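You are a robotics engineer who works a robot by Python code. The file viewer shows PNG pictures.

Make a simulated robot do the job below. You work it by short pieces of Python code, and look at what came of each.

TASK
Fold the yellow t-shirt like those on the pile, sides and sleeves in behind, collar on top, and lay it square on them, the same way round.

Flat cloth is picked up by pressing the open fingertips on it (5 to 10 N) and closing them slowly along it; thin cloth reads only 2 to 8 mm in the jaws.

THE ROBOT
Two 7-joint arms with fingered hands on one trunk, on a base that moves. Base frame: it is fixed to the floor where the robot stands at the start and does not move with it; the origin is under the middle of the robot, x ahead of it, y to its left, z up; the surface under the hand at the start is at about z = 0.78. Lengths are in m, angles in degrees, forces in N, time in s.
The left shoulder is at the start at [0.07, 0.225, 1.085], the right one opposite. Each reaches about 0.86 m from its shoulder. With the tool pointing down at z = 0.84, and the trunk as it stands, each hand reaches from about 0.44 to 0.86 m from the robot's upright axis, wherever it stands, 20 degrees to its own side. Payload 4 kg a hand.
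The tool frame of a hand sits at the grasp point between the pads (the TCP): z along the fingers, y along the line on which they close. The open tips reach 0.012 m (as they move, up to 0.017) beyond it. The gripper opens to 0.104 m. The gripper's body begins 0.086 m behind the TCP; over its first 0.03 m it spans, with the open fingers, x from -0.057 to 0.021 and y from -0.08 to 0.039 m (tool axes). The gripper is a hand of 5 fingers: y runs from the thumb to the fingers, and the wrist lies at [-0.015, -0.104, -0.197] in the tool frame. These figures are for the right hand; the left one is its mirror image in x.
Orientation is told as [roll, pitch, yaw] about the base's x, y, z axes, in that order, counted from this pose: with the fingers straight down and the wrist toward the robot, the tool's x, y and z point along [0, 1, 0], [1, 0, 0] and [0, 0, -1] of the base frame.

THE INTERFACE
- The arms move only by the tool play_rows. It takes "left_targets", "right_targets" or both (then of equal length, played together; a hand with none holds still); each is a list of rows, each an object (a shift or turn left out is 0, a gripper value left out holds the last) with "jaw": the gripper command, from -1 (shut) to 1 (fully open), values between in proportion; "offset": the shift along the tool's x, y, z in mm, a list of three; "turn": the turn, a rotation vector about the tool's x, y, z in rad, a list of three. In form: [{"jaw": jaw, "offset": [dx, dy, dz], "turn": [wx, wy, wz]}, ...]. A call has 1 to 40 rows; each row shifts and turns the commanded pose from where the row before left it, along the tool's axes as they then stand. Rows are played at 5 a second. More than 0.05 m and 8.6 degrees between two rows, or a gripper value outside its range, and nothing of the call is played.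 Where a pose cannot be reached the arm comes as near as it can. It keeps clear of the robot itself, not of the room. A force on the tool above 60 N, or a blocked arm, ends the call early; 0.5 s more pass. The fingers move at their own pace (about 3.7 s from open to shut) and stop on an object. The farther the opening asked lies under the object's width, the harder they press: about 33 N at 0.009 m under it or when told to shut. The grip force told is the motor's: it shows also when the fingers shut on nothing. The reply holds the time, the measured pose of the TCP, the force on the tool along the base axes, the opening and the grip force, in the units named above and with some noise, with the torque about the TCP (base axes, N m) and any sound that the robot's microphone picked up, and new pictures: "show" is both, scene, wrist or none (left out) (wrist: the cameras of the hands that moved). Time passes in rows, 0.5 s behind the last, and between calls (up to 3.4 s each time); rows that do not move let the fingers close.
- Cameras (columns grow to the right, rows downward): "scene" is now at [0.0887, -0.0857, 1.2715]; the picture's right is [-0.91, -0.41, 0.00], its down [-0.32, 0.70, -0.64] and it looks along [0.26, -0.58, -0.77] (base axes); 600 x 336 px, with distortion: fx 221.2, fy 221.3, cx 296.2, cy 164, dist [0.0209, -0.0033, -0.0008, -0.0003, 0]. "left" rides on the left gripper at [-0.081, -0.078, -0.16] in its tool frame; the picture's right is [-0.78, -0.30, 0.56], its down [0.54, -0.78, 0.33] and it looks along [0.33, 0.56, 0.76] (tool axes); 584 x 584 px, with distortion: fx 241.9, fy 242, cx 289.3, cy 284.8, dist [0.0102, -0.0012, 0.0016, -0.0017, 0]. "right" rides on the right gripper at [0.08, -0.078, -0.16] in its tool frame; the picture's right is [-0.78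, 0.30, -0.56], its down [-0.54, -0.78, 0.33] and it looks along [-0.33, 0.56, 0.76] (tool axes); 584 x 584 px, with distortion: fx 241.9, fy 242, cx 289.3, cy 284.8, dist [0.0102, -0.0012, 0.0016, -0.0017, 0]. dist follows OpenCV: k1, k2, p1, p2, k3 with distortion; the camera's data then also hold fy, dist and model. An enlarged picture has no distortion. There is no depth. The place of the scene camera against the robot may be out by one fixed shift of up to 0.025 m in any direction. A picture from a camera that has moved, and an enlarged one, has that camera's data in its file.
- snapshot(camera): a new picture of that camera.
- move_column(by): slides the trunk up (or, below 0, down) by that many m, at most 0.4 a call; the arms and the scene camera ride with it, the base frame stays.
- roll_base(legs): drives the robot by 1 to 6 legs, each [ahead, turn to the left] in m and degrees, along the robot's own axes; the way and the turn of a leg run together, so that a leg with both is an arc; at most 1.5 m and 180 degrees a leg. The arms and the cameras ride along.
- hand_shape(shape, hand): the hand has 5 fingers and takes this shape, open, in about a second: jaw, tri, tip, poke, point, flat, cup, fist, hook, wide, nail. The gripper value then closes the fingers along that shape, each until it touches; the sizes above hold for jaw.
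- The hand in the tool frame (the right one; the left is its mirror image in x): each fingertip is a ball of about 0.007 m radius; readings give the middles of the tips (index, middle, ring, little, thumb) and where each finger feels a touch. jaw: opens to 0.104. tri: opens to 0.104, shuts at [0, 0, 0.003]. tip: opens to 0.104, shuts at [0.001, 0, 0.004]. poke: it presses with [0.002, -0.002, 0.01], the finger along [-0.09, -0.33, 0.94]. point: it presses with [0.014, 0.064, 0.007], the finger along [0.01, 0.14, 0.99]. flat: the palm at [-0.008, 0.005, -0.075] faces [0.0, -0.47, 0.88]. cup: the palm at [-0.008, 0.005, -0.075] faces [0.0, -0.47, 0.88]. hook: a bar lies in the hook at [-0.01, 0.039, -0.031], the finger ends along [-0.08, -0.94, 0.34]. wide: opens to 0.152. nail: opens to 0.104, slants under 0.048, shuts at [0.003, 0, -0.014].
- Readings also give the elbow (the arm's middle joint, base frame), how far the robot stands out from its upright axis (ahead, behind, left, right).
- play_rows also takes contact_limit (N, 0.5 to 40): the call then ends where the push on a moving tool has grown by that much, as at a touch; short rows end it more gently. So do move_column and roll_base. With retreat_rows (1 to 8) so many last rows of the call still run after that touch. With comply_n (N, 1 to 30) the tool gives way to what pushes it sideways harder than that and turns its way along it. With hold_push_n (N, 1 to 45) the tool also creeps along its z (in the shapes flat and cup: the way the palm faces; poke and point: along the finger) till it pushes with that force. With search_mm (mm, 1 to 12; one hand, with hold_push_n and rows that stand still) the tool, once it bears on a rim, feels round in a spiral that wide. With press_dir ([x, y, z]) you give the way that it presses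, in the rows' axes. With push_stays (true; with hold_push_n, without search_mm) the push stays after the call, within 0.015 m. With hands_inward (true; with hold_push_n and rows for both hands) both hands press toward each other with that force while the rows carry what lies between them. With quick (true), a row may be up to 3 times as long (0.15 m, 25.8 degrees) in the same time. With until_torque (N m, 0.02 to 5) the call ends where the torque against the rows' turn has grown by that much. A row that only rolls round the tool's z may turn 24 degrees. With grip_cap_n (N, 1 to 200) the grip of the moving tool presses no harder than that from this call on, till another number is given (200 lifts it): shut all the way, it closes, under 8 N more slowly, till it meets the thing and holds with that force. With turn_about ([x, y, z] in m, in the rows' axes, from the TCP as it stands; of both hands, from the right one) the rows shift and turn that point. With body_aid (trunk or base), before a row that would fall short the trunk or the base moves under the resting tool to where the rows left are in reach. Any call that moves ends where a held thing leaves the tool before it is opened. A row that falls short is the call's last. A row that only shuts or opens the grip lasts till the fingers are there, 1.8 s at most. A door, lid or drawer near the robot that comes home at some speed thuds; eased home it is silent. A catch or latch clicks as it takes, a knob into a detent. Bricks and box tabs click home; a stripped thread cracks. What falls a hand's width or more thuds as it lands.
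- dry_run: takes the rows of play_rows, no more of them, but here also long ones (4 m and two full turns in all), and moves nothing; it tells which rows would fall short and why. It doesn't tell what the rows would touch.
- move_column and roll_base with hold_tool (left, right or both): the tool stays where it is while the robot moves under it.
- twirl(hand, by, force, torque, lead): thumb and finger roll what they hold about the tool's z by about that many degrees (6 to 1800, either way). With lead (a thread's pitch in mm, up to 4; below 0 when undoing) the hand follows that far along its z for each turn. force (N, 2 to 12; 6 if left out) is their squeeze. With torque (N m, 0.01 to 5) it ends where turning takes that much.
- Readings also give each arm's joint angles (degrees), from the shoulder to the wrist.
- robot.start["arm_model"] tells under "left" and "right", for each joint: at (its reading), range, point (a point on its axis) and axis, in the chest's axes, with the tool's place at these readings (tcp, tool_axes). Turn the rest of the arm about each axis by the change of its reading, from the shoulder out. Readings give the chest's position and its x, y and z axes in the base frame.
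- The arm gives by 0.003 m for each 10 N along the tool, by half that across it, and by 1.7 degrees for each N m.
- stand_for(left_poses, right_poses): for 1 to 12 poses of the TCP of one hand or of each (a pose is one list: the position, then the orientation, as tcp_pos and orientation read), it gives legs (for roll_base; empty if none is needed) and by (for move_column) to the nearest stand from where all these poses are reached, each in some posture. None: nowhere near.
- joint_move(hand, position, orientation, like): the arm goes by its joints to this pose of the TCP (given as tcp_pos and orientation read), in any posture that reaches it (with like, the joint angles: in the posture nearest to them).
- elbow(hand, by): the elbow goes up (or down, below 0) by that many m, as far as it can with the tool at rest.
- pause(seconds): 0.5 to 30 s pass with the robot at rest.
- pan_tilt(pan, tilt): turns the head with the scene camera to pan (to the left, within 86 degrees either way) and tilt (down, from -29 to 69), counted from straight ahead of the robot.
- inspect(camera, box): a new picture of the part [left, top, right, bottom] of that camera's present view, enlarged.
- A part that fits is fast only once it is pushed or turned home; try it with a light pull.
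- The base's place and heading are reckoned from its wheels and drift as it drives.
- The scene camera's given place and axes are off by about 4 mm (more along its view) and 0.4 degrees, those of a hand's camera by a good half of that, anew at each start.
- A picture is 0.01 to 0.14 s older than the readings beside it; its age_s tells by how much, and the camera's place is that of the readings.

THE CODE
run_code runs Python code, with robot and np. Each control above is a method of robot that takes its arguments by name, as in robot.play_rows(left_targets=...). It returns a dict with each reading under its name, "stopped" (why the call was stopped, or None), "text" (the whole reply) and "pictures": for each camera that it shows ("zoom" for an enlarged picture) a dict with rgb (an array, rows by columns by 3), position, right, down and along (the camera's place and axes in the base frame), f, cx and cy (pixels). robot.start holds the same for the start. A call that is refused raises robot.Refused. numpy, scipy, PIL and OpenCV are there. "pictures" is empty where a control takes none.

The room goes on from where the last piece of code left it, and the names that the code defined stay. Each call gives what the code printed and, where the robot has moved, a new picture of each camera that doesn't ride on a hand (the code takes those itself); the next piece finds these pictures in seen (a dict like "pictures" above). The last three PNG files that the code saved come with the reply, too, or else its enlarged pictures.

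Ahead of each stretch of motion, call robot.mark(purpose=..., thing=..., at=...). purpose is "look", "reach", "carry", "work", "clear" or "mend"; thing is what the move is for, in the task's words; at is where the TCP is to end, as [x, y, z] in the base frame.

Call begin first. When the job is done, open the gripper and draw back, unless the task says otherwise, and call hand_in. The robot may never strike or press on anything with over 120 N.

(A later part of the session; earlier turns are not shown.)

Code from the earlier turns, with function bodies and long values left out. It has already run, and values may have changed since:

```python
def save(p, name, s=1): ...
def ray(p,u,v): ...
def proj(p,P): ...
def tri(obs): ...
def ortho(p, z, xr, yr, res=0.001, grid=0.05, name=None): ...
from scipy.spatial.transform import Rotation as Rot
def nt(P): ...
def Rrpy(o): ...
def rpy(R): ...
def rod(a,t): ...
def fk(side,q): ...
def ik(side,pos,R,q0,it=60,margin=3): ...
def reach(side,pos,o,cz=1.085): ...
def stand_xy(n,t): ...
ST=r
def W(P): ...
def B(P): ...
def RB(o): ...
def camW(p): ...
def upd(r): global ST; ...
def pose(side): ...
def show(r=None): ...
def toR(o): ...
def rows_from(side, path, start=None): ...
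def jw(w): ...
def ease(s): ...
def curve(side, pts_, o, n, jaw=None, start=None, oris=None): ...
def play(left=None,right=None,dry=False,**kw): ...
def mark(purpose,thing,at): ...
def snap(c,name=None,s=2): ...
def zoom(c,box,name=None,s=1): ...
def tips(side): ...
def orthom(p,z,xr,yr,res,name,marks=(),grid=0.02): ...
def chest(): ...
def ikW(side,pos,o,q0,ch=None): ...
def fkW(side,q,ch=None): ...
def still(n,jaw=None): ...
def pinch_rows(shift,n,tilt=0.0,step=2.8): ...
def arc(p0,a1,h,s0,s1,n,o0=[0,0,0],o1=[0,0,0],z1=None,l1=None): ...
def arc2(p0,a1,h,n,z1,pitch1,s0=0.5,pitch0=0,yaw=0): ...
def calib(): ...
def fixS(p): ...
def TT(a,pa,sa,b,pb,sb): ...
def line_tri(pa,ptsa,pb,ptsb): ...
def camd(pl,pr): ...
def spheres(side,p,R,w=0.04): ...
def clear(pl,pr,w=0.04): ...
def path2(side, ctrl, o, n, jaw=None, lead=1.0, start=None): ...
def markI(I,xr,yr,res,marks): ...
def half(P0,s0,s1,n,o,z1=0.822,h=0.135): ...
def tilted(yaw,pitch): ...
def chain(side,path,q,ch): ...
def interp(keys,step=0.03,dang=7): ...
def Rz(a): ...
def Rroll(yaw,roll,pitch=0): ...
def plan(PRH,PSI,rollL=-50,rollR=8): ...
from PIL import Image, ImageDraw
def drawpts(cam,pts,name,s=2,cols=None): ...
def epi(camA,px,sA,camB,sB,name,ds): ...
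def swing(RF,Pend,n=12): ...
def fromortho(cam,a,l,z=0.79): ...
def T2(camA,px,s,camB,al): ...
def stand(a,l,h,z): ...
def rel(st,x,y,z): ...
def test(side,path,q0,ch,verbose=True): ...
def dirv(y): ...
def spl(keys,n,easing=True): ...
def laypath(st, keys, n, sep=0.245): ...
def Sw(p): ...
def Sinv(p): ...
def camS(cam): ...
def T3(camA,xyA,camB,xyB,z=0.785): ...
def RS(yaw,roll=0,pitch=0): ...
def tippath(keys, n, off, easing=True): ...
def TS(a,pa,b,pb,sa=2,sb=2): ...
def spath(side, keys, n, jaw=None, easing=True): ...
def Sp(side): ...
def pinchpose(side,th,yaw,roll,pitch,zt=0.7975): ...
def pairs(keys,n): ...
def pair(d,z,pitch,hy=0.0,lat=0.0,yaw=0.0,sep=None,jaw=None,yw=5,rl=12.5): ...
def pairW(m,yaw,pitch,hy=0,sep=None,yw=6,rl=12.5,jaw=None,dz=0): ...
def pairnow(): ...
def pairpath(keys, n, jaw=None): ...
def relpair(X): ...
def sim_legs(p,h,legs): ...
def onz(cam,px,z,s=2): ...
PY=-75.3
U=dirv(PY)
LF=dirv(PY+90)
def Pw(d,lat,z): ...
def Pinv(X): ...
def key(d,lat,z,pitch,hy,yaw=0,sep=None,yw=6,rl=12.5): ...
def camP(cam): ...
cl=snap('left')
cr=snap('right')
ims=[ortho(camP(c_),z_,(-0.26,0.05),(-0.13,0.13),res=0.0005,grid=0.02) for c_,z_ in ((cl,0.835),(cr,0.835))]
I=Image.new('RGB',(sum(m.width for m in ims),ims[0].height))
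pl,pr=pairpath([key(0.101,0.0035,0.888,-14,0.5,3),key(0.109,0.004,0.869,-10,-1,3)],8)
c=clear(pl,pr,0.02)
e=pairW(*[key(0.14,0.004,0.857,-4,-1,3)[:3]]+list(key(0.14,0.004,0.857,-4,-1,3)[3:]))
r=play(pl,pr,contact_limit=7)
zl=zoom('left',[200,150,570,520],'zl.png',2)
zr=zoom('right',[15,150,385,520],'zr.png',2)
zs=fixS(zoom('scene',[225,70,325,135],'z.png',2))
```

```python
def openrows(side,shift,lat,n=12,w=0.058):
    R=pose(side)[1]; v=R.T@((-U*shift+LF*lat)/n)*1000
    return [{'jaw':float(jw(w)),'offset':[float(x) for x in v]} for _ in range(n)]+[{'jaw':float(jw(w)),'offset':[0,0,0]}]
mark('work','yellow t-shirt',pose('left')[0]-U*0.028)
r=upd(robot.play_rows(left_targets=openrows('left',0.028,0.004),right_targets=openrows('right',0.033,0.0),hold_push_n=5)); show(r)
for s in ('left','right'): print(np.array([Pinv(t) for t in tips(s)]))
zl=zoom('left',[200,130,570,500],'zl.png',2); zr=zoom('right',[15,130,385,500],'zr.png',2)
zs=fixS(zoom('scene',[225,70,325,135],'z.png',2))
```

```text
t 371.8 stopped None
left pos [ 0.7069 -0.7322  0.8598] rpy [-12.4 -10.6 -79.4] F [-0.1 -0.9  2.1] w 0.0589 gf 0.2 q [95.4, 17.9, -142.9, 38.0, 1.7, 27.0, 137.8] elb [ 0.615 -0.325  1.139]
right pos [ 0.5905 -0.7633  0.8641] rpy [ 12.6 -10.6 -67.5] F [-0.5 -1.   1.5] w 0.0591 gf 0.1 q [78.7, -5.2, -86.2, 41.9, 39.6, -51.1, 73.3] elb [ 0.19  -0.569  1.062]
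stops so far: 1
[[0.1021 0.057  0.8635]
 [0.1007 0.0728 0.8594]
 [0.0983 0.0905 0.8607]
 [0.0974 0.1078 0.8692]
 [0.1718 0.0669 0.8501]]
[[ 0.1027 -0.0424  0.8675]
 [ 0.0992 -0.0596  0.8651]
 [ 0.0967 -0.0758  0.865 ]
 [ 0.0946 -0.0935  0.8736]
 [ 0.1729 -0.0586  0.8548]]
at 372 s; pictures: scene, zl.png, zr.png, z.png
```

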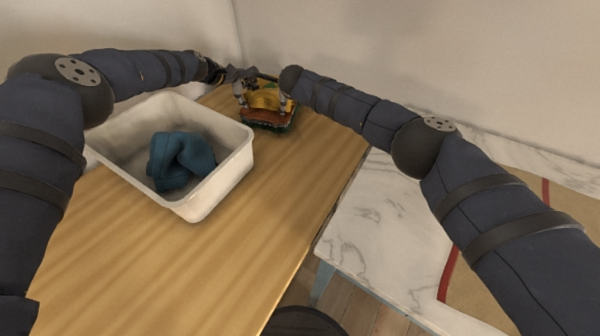

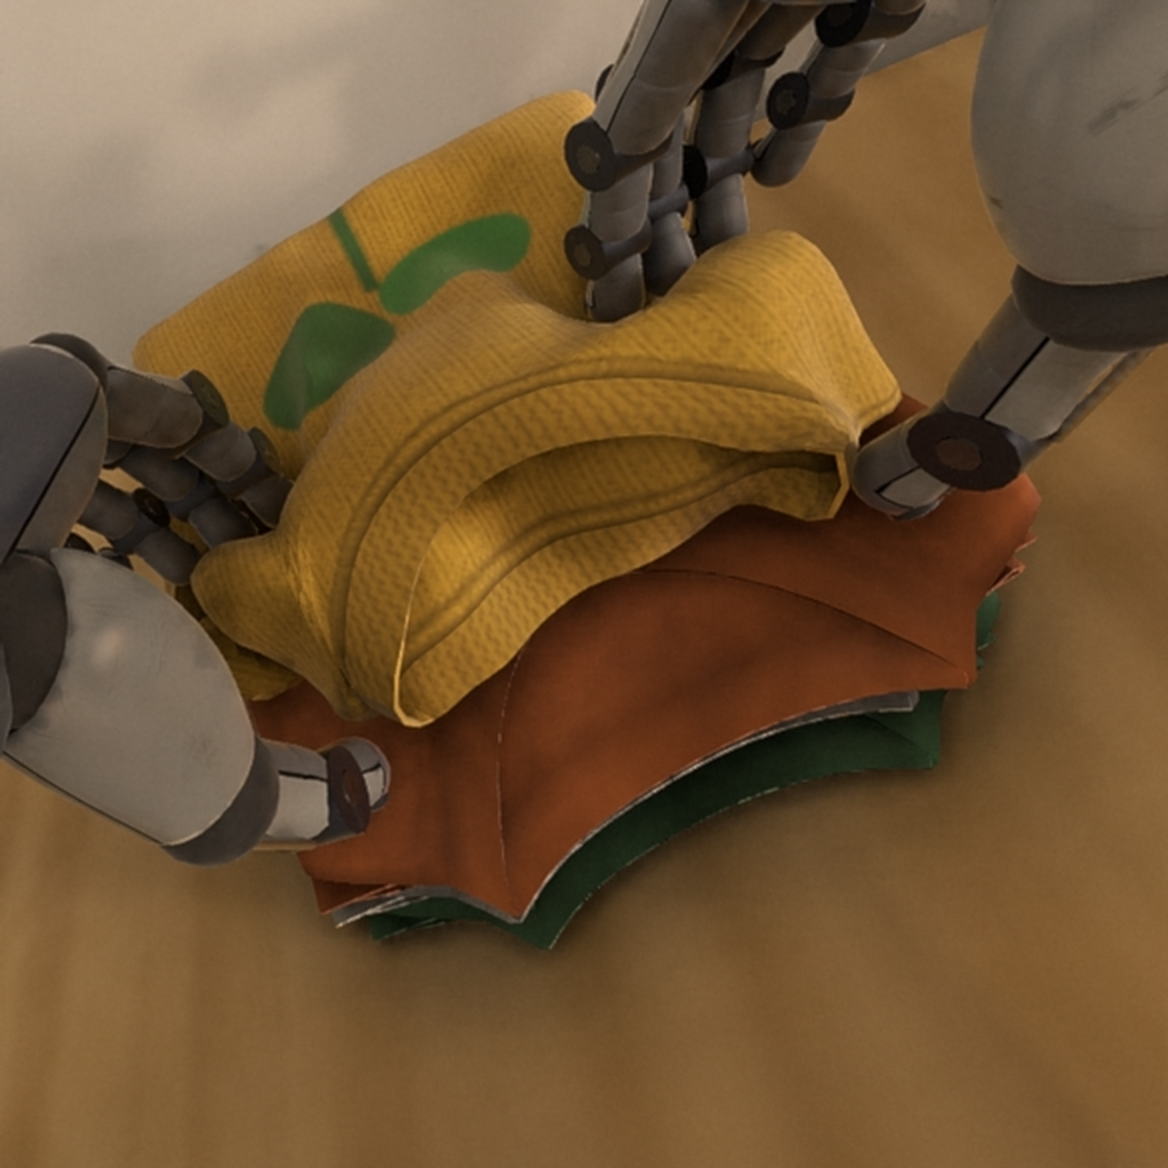

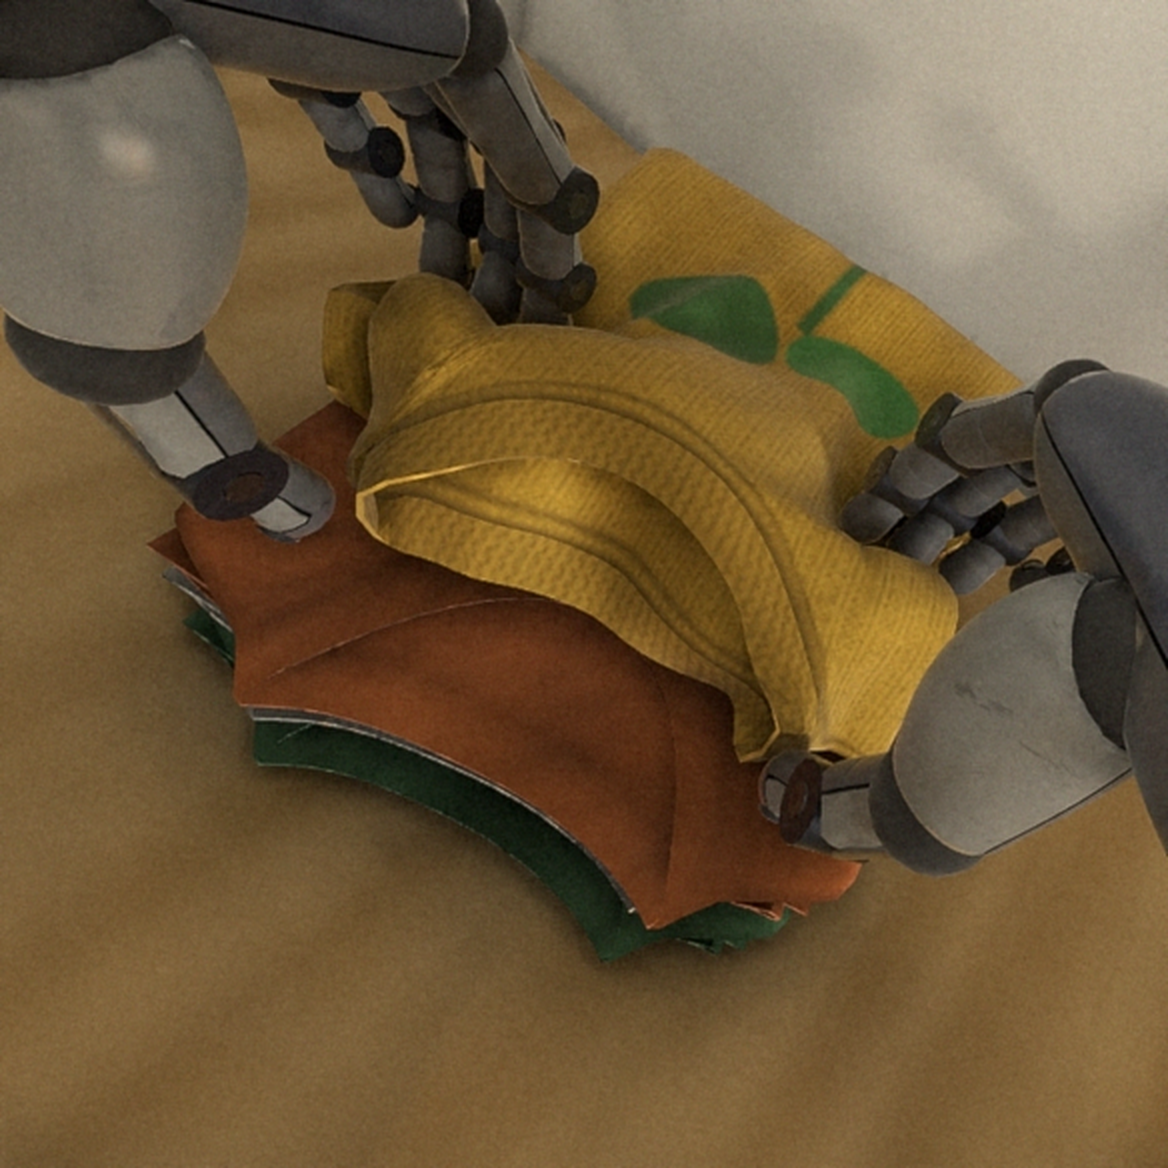

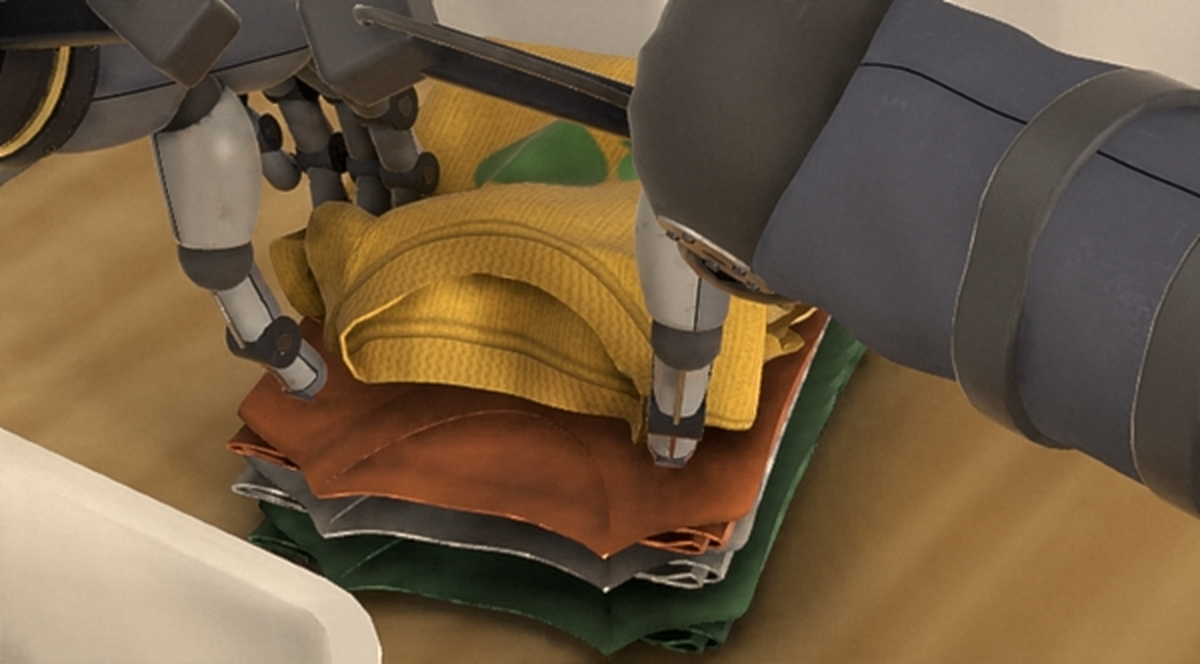

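```python
for nm,pa,pb in [('foldL',(140,345),(660,150)),('stem fold',(335,213),(858,268)),('stem end',(373,288),(803,330)),('neckL',(400,712),(358,497)),('neckR',(842,455),(778,738)),('shL',(345,712),(352,462)),('shR',(898,400),(880,757)),('front band',(560,452),(640,485)),('ridgeL',(205,575),(420,280)),('ridgeR',(790,235),(950,595))]:
    X,e=TT(zl,pa,2,zr,pb,2); print(nm,Pinv(X),e)
a_=fixS(zoom('scene',[243,85,303,119],'z.png',2))
b_=zoom('right',[90,195,190,295],'zr2.png',2)
c_=zoom('left',[235,280,345,390],'zl2.png',2)
```

```text
foldL [0.0182 0.0754 0.8792] 0.0024
stem fold [ 0.0248 -0.0021  0.8868] 0.002
stem end [0.053  0.0008 0.8746] 0.0019
neckL [0.1733 0.0491 0.8662] 0.0006
neckR [ 0.1723 -0.0498  0.8709] 0.0011
shL [0.1608 0.0625 0.8541] 0.0007
shR [ 0.1559 -0.0768  0.8539] 0.0007
front band [ 0.1631 -0.0009  0.9047] 0.0003
ridgeL [0.1226 0.0778 0.8765] 0.0014
ridgeR [ 0.1357 -0.0665  0.8945] 0.0004
at 372 s; pictures: z.png, zr2.png, zl2.png
```

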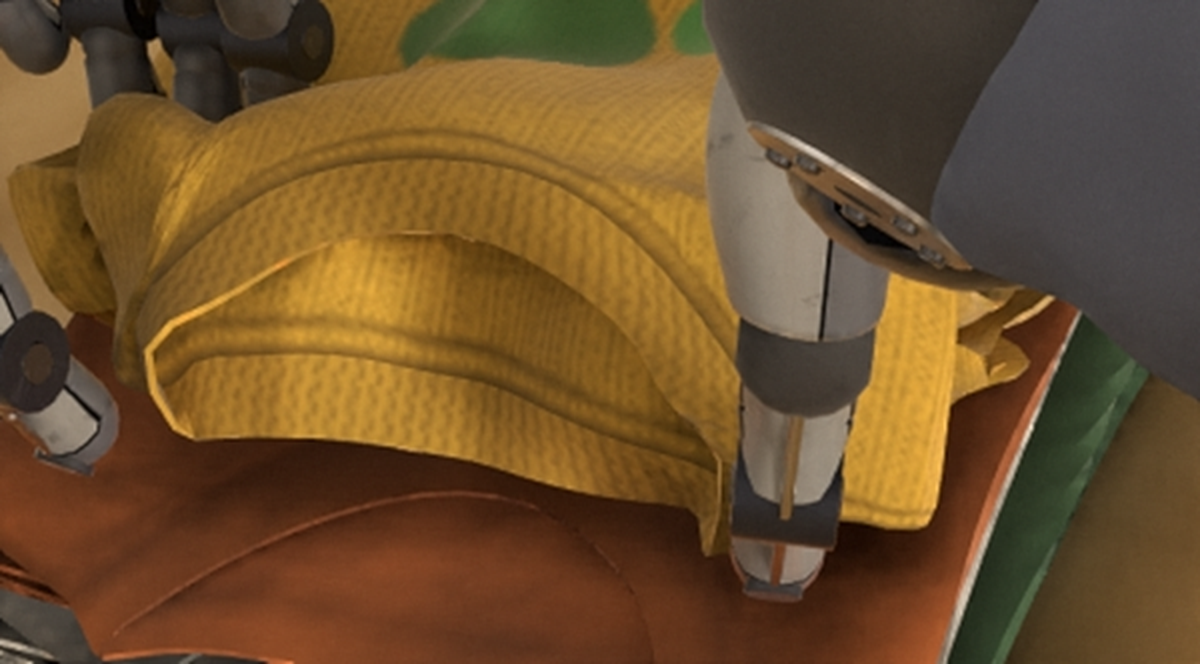

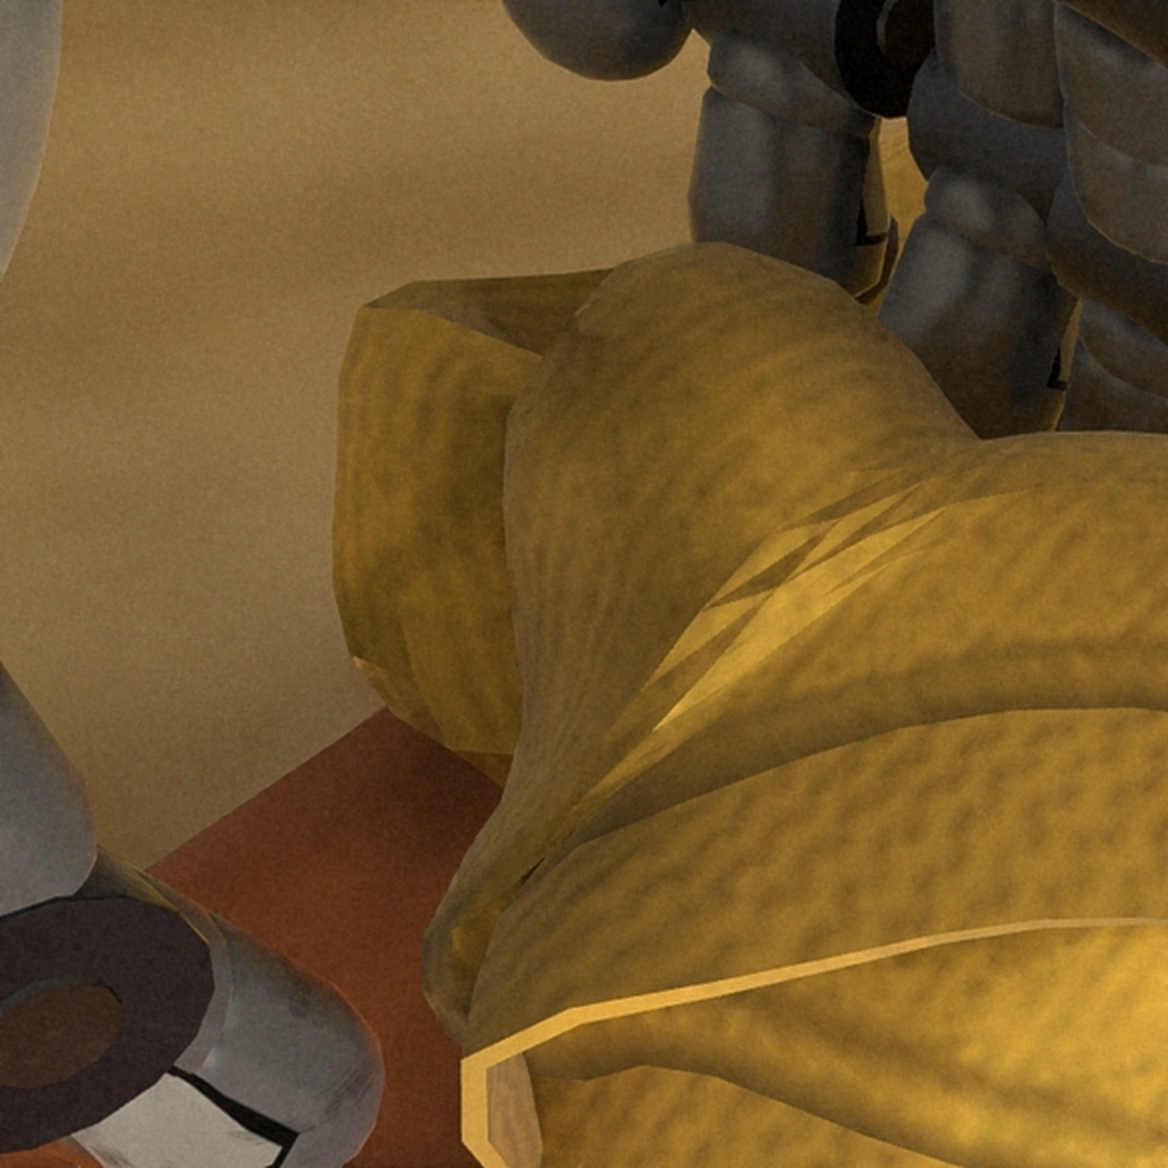

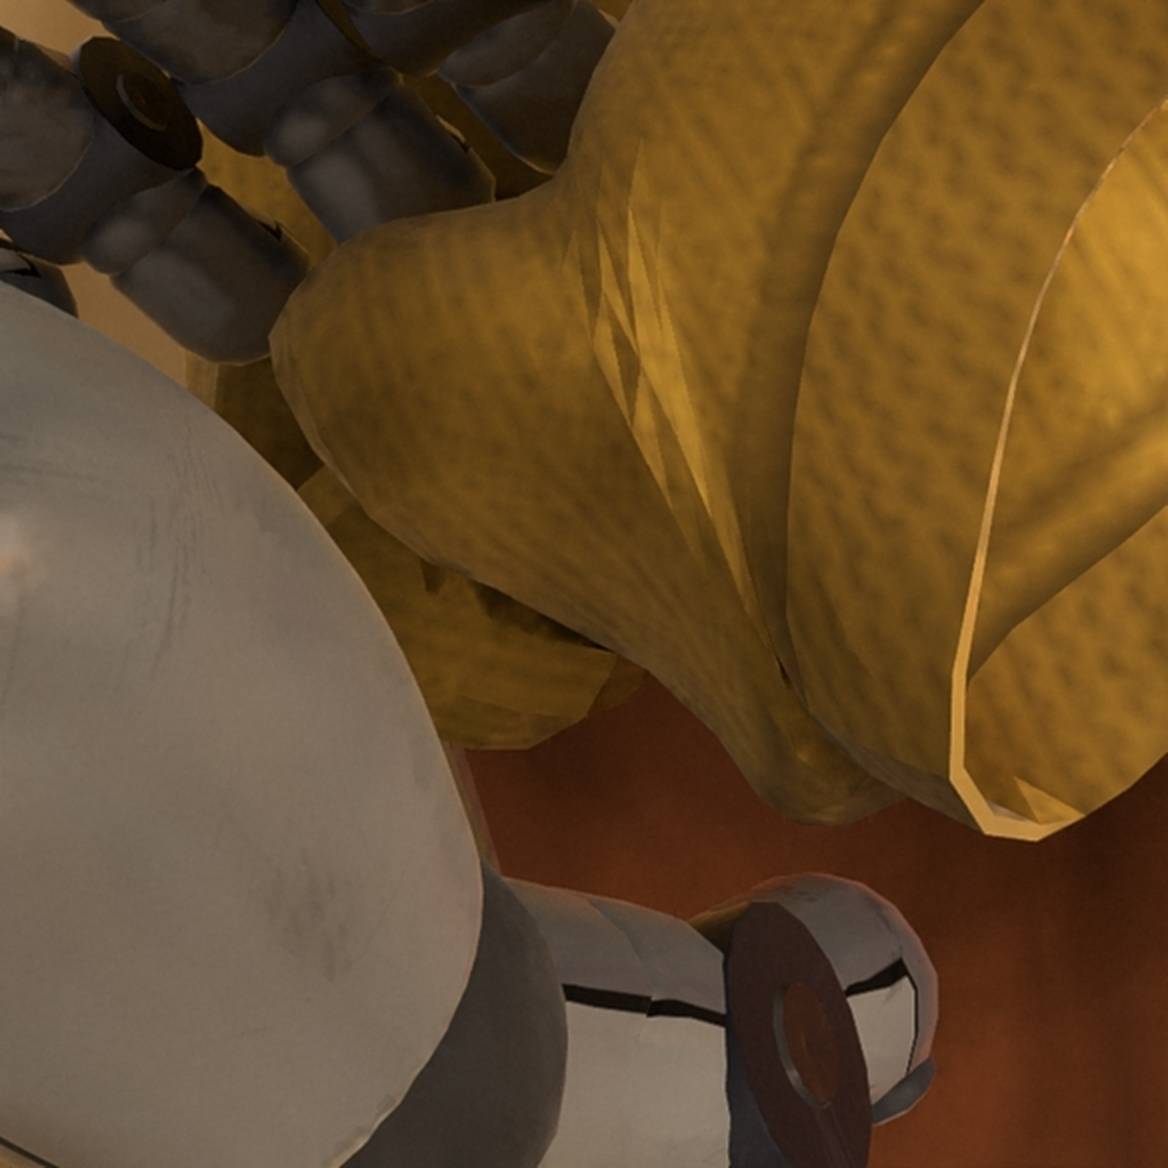

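```python
c0,Rc0=chest(); print(c0)
def kp(*a,**k):
    v=key(*a,**k); return v
for cz in (c0[2],1.06):
  for pit,hy in ((-25,10),(-35,6),(-35,12),(-45,8),(-45,14)):
    ks=[kp(0.19,0.003,0.90,-10,0),kp(0.10,0.003,0.875,-14,2),kp(0.055,0.003,0.885,(pit-14)/2-3,hy*0.7),kp(0.012,0.003,0.877,pit,hy)]
    P=[pairW(v[:3],*v[3:]) for v in spl(ks,24)]; L=[p[0] for p in P]; R=[p[1] for p in P]
    st=(np.array([c0[0],c0[1],cz]),Rc0)
    QL,EL=test('left',L,ST['left_joint angles'],st,False); QR,ER=test('right',R,ST['right_joint angles'],st,False)
    J=fk('left',QL[-1])[2]; wl=st[0]+st[1]@J[5]; el=st[0]+st[1]@J[3]
    print(round(cz,3),pit,hy,'L err',EL.max().round(3),EL[-1].round(3),'q4min',QL[:,3].min().round(),'| R err',ER.max().round(3),ER[-1].round(3),'q4min',QR[:,3].min().round(),'q2min',QR[:,1].min().round(),'Lwrist',wl.round(3),'Lelbow',el.round(3))
```

```text
[ 0.1494 -0.1419  1.125 ]
1.125 -25 10 L err 0.063 [0.058] q4min 10.0 | R err 0.052 [0.05] q4min 5.0 q2min -18.0 Lwrist [ 0.684 -0.637  0.986] Lelbow [ 0.553 -0.361  1.042]
1.125 -35 6 L err 0.079 [0.079] q4min 9.0 | R err 0.031 [0.031] q4min 5.0 q2min -19.0 Lwrist [ 0.688 -0.635  0.992] Lelbow [ 0.56  -0.366  1.08 ]
1.125 -35 12 L err 0.093 [0.086] q4min 8.0 | R err 0.026 [0.026] q4min 5.0 q2min -17.0 Lwrist [ 0.676 -0.64   0.977] Lelbow [ 0.547 -0.371  1.064]
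1.125 -45 8 L err 0.122 [0.122] q4min 7.0 | R err 0.059 [0.025] q4min 5.0 q2min -18.0 Lwrist [ 0.678 -0.625  0.933] Lelbow [ 0.544 -0.365  1.036]
1.125 -45 14 L err 0.037 [0.037] q4min 5.0 | R err 0.023 [0.023] q4min 5.0 q2min -16.0 Lwrist [ 0.652 -0.633  0.914] Lelbow [ 0.516 -0.371  1.012]
1.06 -25 10 L err 0.073 [0.049] q4min 7.0 | R err 0.03 [0.03] q4min 5.0 q2min -19.0 Lwrist [ 0.696 -0.641  0.981] Lelbow [ 0.566 -0.36   1.008]
1.06 -35 6 L err 0.057 [0.038] q4min 7.0 | R err 0.031 [0.014] q4min 5.0 q2min -19.0 Lwrist [ 0.706 -0.632  0.961] Lelbow [ 0.564 -0.357  0.988]
1.06 -35 12 L err 0.077 [0.047] q4min 8.0 | R err 0.013 [0.013] q4min 7.0 q2min -15.0 Lwrist [ 0.699 -0.64   0.968] Lelbow [ 0.552 -0.368  1.003]
1.06 -45 8 L err 0.09 [0.09] q4min 7.0 | R err 0.007 [0.007] q4min 5.0 q2min -19.0 Lwrist [ 0.707 -0.629  0.939] Lelbow [ 0.557 -0.366  1.007]
1.06 -45 14 L err 0.057 [0.027] q4min 9.0 | R err 0.007 [0.007] q4min 7.0 q2min -14.0 Lwrist [ 0.699 -0.634  0.936] Lelbow [ 0.547 -0.368  0.99 ]
at 372 s; pictures: none, as the robot has not moved
```

```python
def about(side,pt,Rn,shift):
    p,R=pose(side); loc=R.T@(pt-p); return pt+shift-Rn@loc
yawp=PY+3
RLn=Rroll(yawp-1-6,-12.5,-4.5); RRn=Rroll(yawp-1+6,12.5,-5.5)
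pL=about('left',tips('left')[1],RLn,-LF*0.005+U*0.003+[0,0,0.003]); pR=about('right',tips('right')[1],RRn,-LF*0.003+[0,0,0.001])
eL=rpy(RLn); 
def lin(side,p1,R1,n,jaw=None):
    p0,R0=pose(side); rv=Rot.from_matrix(R0.T@R1).as_rotvec(); out=[]
    for i in range(1,n+1):
        s=i/n; s=s*s*(3-2*s); out.append((p0+(p1-p0)*s,R0@Rot.from_rotvec(rv*s).as_matrix(),jaw))
    return out
pl=lin('left',pL,RLn,3); pr=lin('right',pR,RRn,3)
c=clear(pl,pr,0.06); print(c,clear([pose('left')],[pose('right')],0.06),Pinv(pL),Pinv(pR))
r=play(pl,pr,dry=True); assert 'every row is in reach' in r['text'] and c.min()>0.0
mark('mend','yellow t-shirt',pL)
r=play(pl,pr)
for s in ('left','right'): print(np.array([Pinv(t) for t in tips(s)]))
```

```text
[0.007 0.005 0.004] [0.009] [0.1342 0.0608 0.8667] [ 0.1369 -0.0577  0.8683]
every row is in reach
left fingertips at the last pose, as now bent (base frame): [[0.2, -1.323, 0.865], [0.217, -1.327, 0.861], [0.234, -1.332, 0.862], [0.251, -1.336, 0.87], [0.223, -1.254, 0.859]]
right fingertips at the last pose, as now bent (base frame): [[0.107, -1.304, 0.868], [0.091, -1.305, 0.864], [0.074, -1.305, 0.865], [0.056, -1.305, 0.873], [0.102, -1.232, 0.861]]
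t 373.3 stopped None
left pos [ 0.703  -0.737   0.8649] rpy [-12.8  -5.  -79.3] F [ 0.4 -0.2 -0.5] w 0.0591 gf 0.1 q [92.9, 12.9, -143.7, 26.1, -4.6, 37.8, 147.1] elb [ 0.593 -0.344  1.125]
right pos [ 0.5883 -0.7636  0.8675] rpy [ 12.4  -5.4 -67. ] F [-0.3 -0.1 -1.4] w 0.0582 gf 0.0 q [79.7, -7.2, -83.1, 36.0, 47.0, -52.4, 64.5] elb [ 0.199 -0.562  1.069]
stops so far: 1
[[0.0982 0.052  0.8651]
 [0.0973 0.0678 0.8609]
 [0.0948 0.0855 0.8619]
 [0.093  0.1028 0.8704]
 [0.1703 0.0629 0.8588]]
[[ 0.1024 -0.0452  0.8686]
 [ 0.1004 -0.0614  0.8657]
 [ 0.0968 -0.0777  0.8651]
 [ 0.0939 -0.0952  0.8738]
 [ 0.1738 -0.0612  0.8615]]
at 374 s; pictures: scene
```

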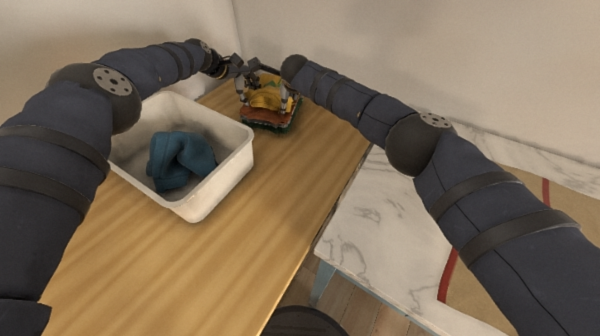

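```python
def closerows(side,fw,tilt,n=12,m=8):
    R=pose(side)[1]; v=R.T@(U*fw/m)*1000
    return [{'jaw':-1,'offset':[float(x) for x in (v if i<m else v*0)],'turn':[float(np.radians(tilt/m)) if i<m else 0.0,0,0]} for i in range(n)]
r=upd(robot.play_rows(left_targets=closerows('left',0.007,-4),right_targets=closerows('right',0.006,-4),grip_cap_n=14)); show(r)
for s in ('left','right'): print(ST[s+'_fingertips']); print(np.array([Pinv(t) for t in tips(s)]))
zl=zoom('left',[200,130,570,500],'zl.png',2); zr=zoom('right',[15,130,385,500],'zr.png',2)
zs=fixS(zoom('scene',[225,70,325,135],'z.png',2))
```

```text
t 376.8 stopped None
left pos [ 0.704  -0.7437  0.8658] rpy [-12.7  -8.7 -78.3] F [ 0.2 -0.4  0.5] w 0.0018 gf 14.3 q [92.5, 16.0, -135.0, 30.9, -13.3, 31.9, 148.4] elb [ 0.606 -0.335  1.124]
right pos [ 0.5893 -0.7696  0.8695] rpy [ 12.8  -9.3 -67.9] F [-0.3 -1.3  2.3] w 0.0 gf 14.2 q [79.3, -6.0, -84.7, 39.1, 42.0, -51.2, 70.1] elb [ 0.193 -0.566  1.066]
stops so far: 1
[[-0.006, 0.0106, 0.0051], [0.0116, 0.0089, 0.0044], [0.0265, 0.0022, -0.0003], [0.0426, 0.0032, -0.0112], [0.0003, -0.015, 0.0045]]
[[0.1164 0.0527 0.8638]
 [0.1167 0.0701 0.8604]
 [0.1227 0.086  0.8607]
 [0.1218 0.1041 0.8678]
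 [0.1412 0.0603 0.8591]]
[[0.0072, 0.0062, 0.0058], [-0.0105, 0.0083, 0.0047], [-0.0269, -0.0001, 0.0001], [-0.043, 0.0016, -0.0116], [0.0012, -0.014, 0.0043]]
[[ 0.1255 -0.0482  0.8665]
 [ 0.1207 -0.0652  0.864 ]
 [ 0.1269 -0.0832  0.8635]
 [ 0.1241 -0.1013  0.8715]
 [ 0.1445 -0.0569  0.8634]]
at 378 s; pictures: scene, zl.png, zr.png, z.png
```

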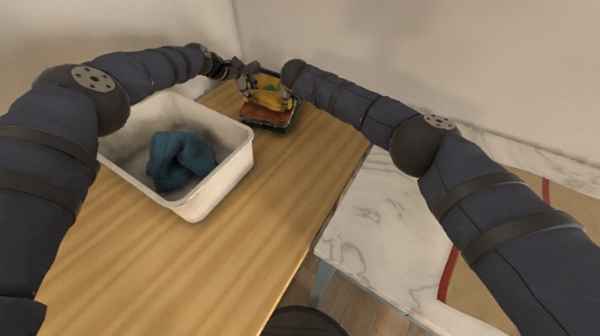

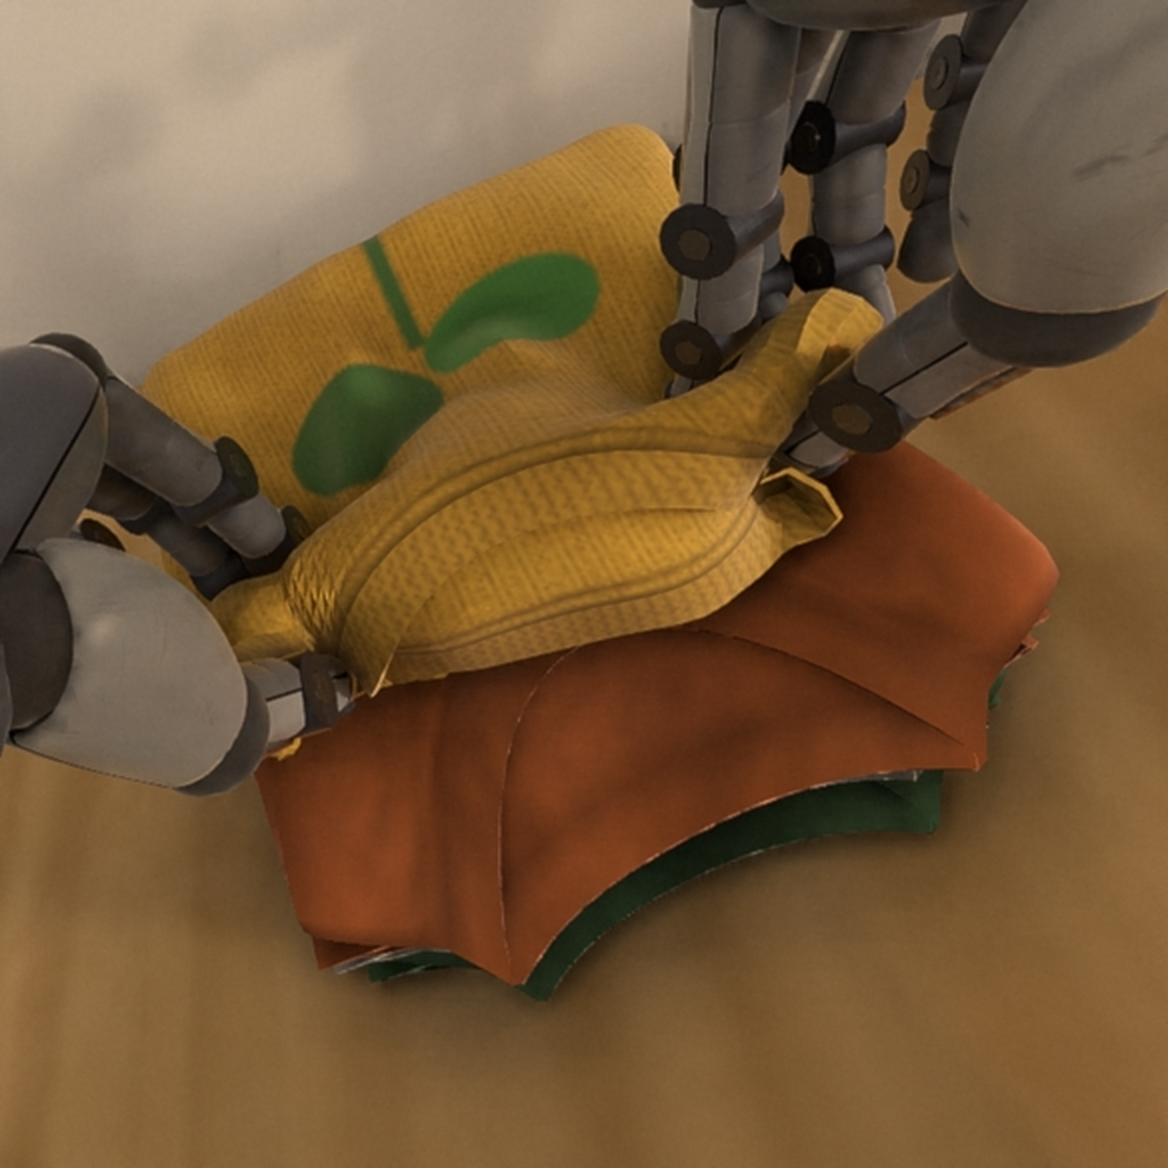

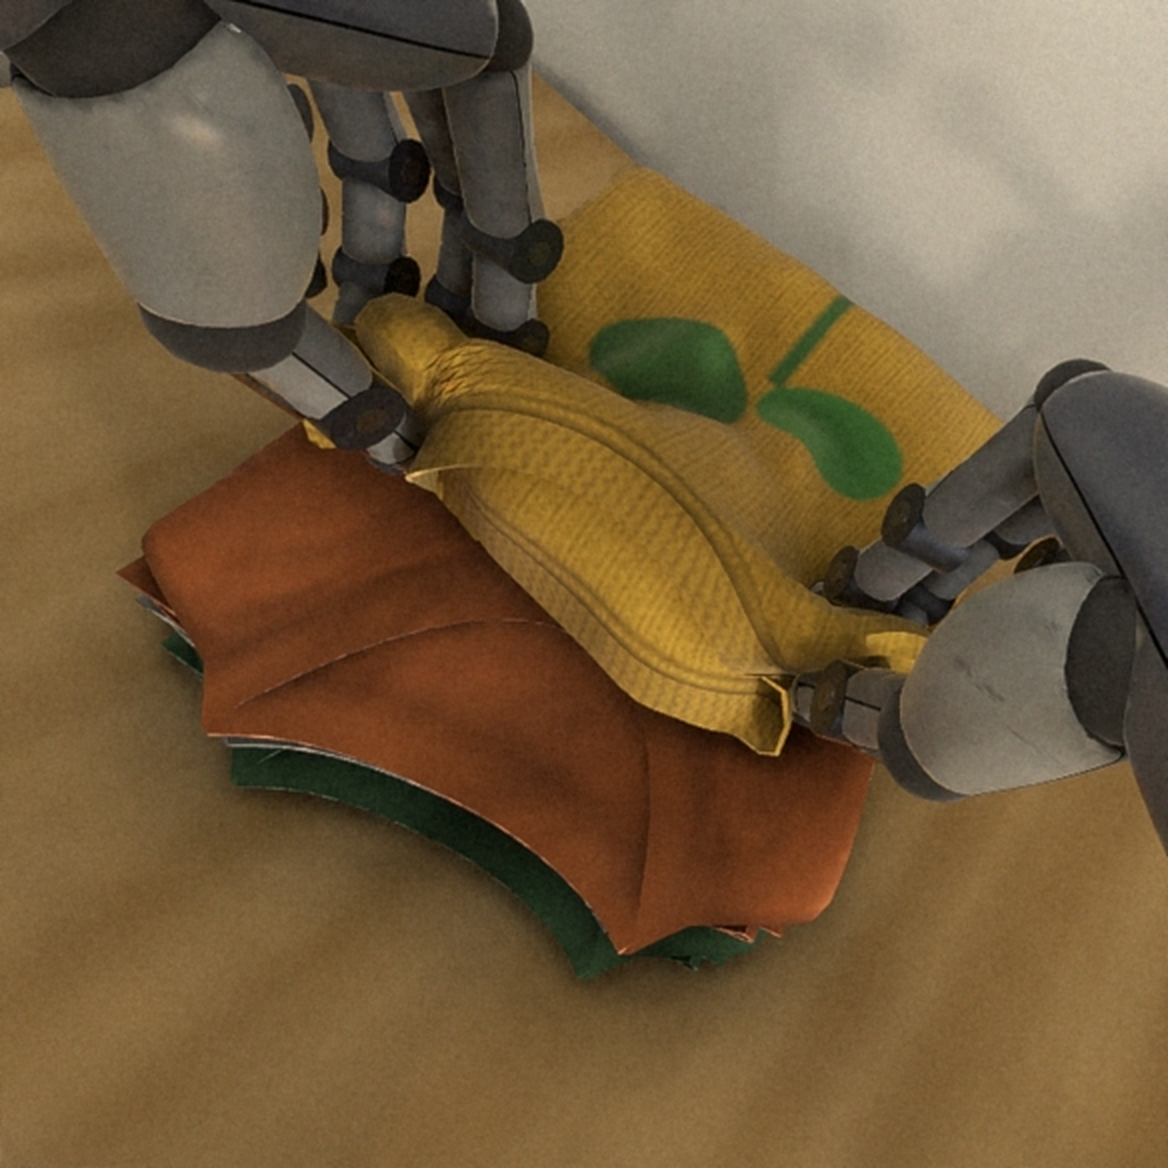

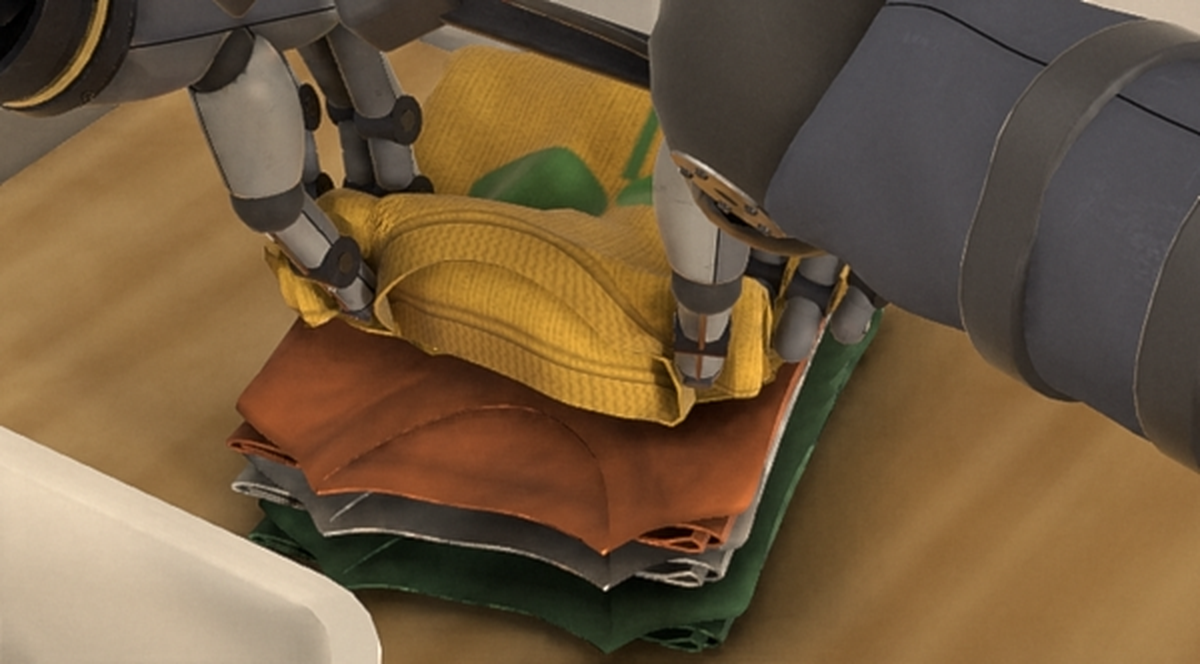

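```python
k=pairnow(); print(Pinv(k[:3]),np.round(k[3:],3)); SEP=k[6]+0.002
y0=k[3]-PY
pl,pr=pairpath([key(0.138,0.001,0.897,-10,0,y0),key(0.16,0.002,0.92,-10,0,y0),key(0.188,0.003,0.927,-10,0,y0)],12,-1)
c=clear(pl,pr,0.02); print(c); assert c.min()>0.002
r=play(pl,pr,dry=True); assert 'every row is in reach' in r['text']
mark('mend','yellow t-shirt',pl[-1][0])
r=play(pl,pr); print(Pinv(pairnow()[:3]),np.round(pairnow()[3:],3))
for s in ('left','right'): print(ST[s+'_fingertips'])
zl=zoom('left',[200,130,570,500],'zl.png',2); zr=zoom('right',[15,130,385,500],'zr.png',2)
zs=fixS(zoom('scene',[220,70,320,135],'z.png',2))
```

```text
[0.1291 0.0015 0.8676] [-77.28   -9.      4.18    0.118   5.2    12.75 ]
[0.004 0.005 0.007 0.007 0.008 0.008 0.008 0.008 0.008 0.008 0.008 0.008]
every row is in reach
left fingertips at the last pose, as now bent (base frame): [[0.216, -1.247, 0.925], [0.231, -1.251, 0.921], [0.25, -1.25, 0.92], [0.267, -1.254, 0.929], [0.229, -1.226, 0.92]]
right fingertips at the last pose, as now bent (base frame): [[0.117, -1.223, 0.923], [0.099, -1.223, 0.919], [0.084, -1.214, 0.919], [0.065, -1.213, 0.928], [0.112, -1.203, 0.919]]
t 380.5 stopped None
left pos [ 0.6924 -0.6865  0.9262] rpy [-12.5  -9.7 -83.2] F [-0.3 -0.  -1.5] w 0.0018 gf 13.9 q [107.6, 29.7, -136.4, 59.5, -20.8, 25.7, 151.3] elb [ 0.652 -0.265  1.201]
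right pos [ 0.575  -0.7117  0.9252] rpy [ 12.5 -10.2 -71.3] F [-0.7 -0.1 -1.7] w 0.0 gf 13.9 q [83.5, 0.1, -85.3, 62.6, 38.0, -68.5, 84.4] elb [ 0.166 -0.59   1.09 ]
stops so far: 1
[0.1881 0.0035 0.9257] [-77.888  -9.95    0.638   0.12    5.95   12.5  ]
[[-0.0071, 0.01, 0.0047], [0.0102, 0.0092, 0.005], [0.0271, 0.0022, 0.0013], [0.0426, 0.0032, -0.0112], [-0.0019, -0.0147, 0.0039]]
[[0.007, 0.0061, 0.0043], [-0.0124, 0.0067, 0.0052], [-0.0269, -0.0001, 0.0001], [-0.043, 0.0016, -0.0116], [0.0012, -0.014, 0.0043]]
at 381 s; pictures: scene, zl.png, zr.png, z.png
```

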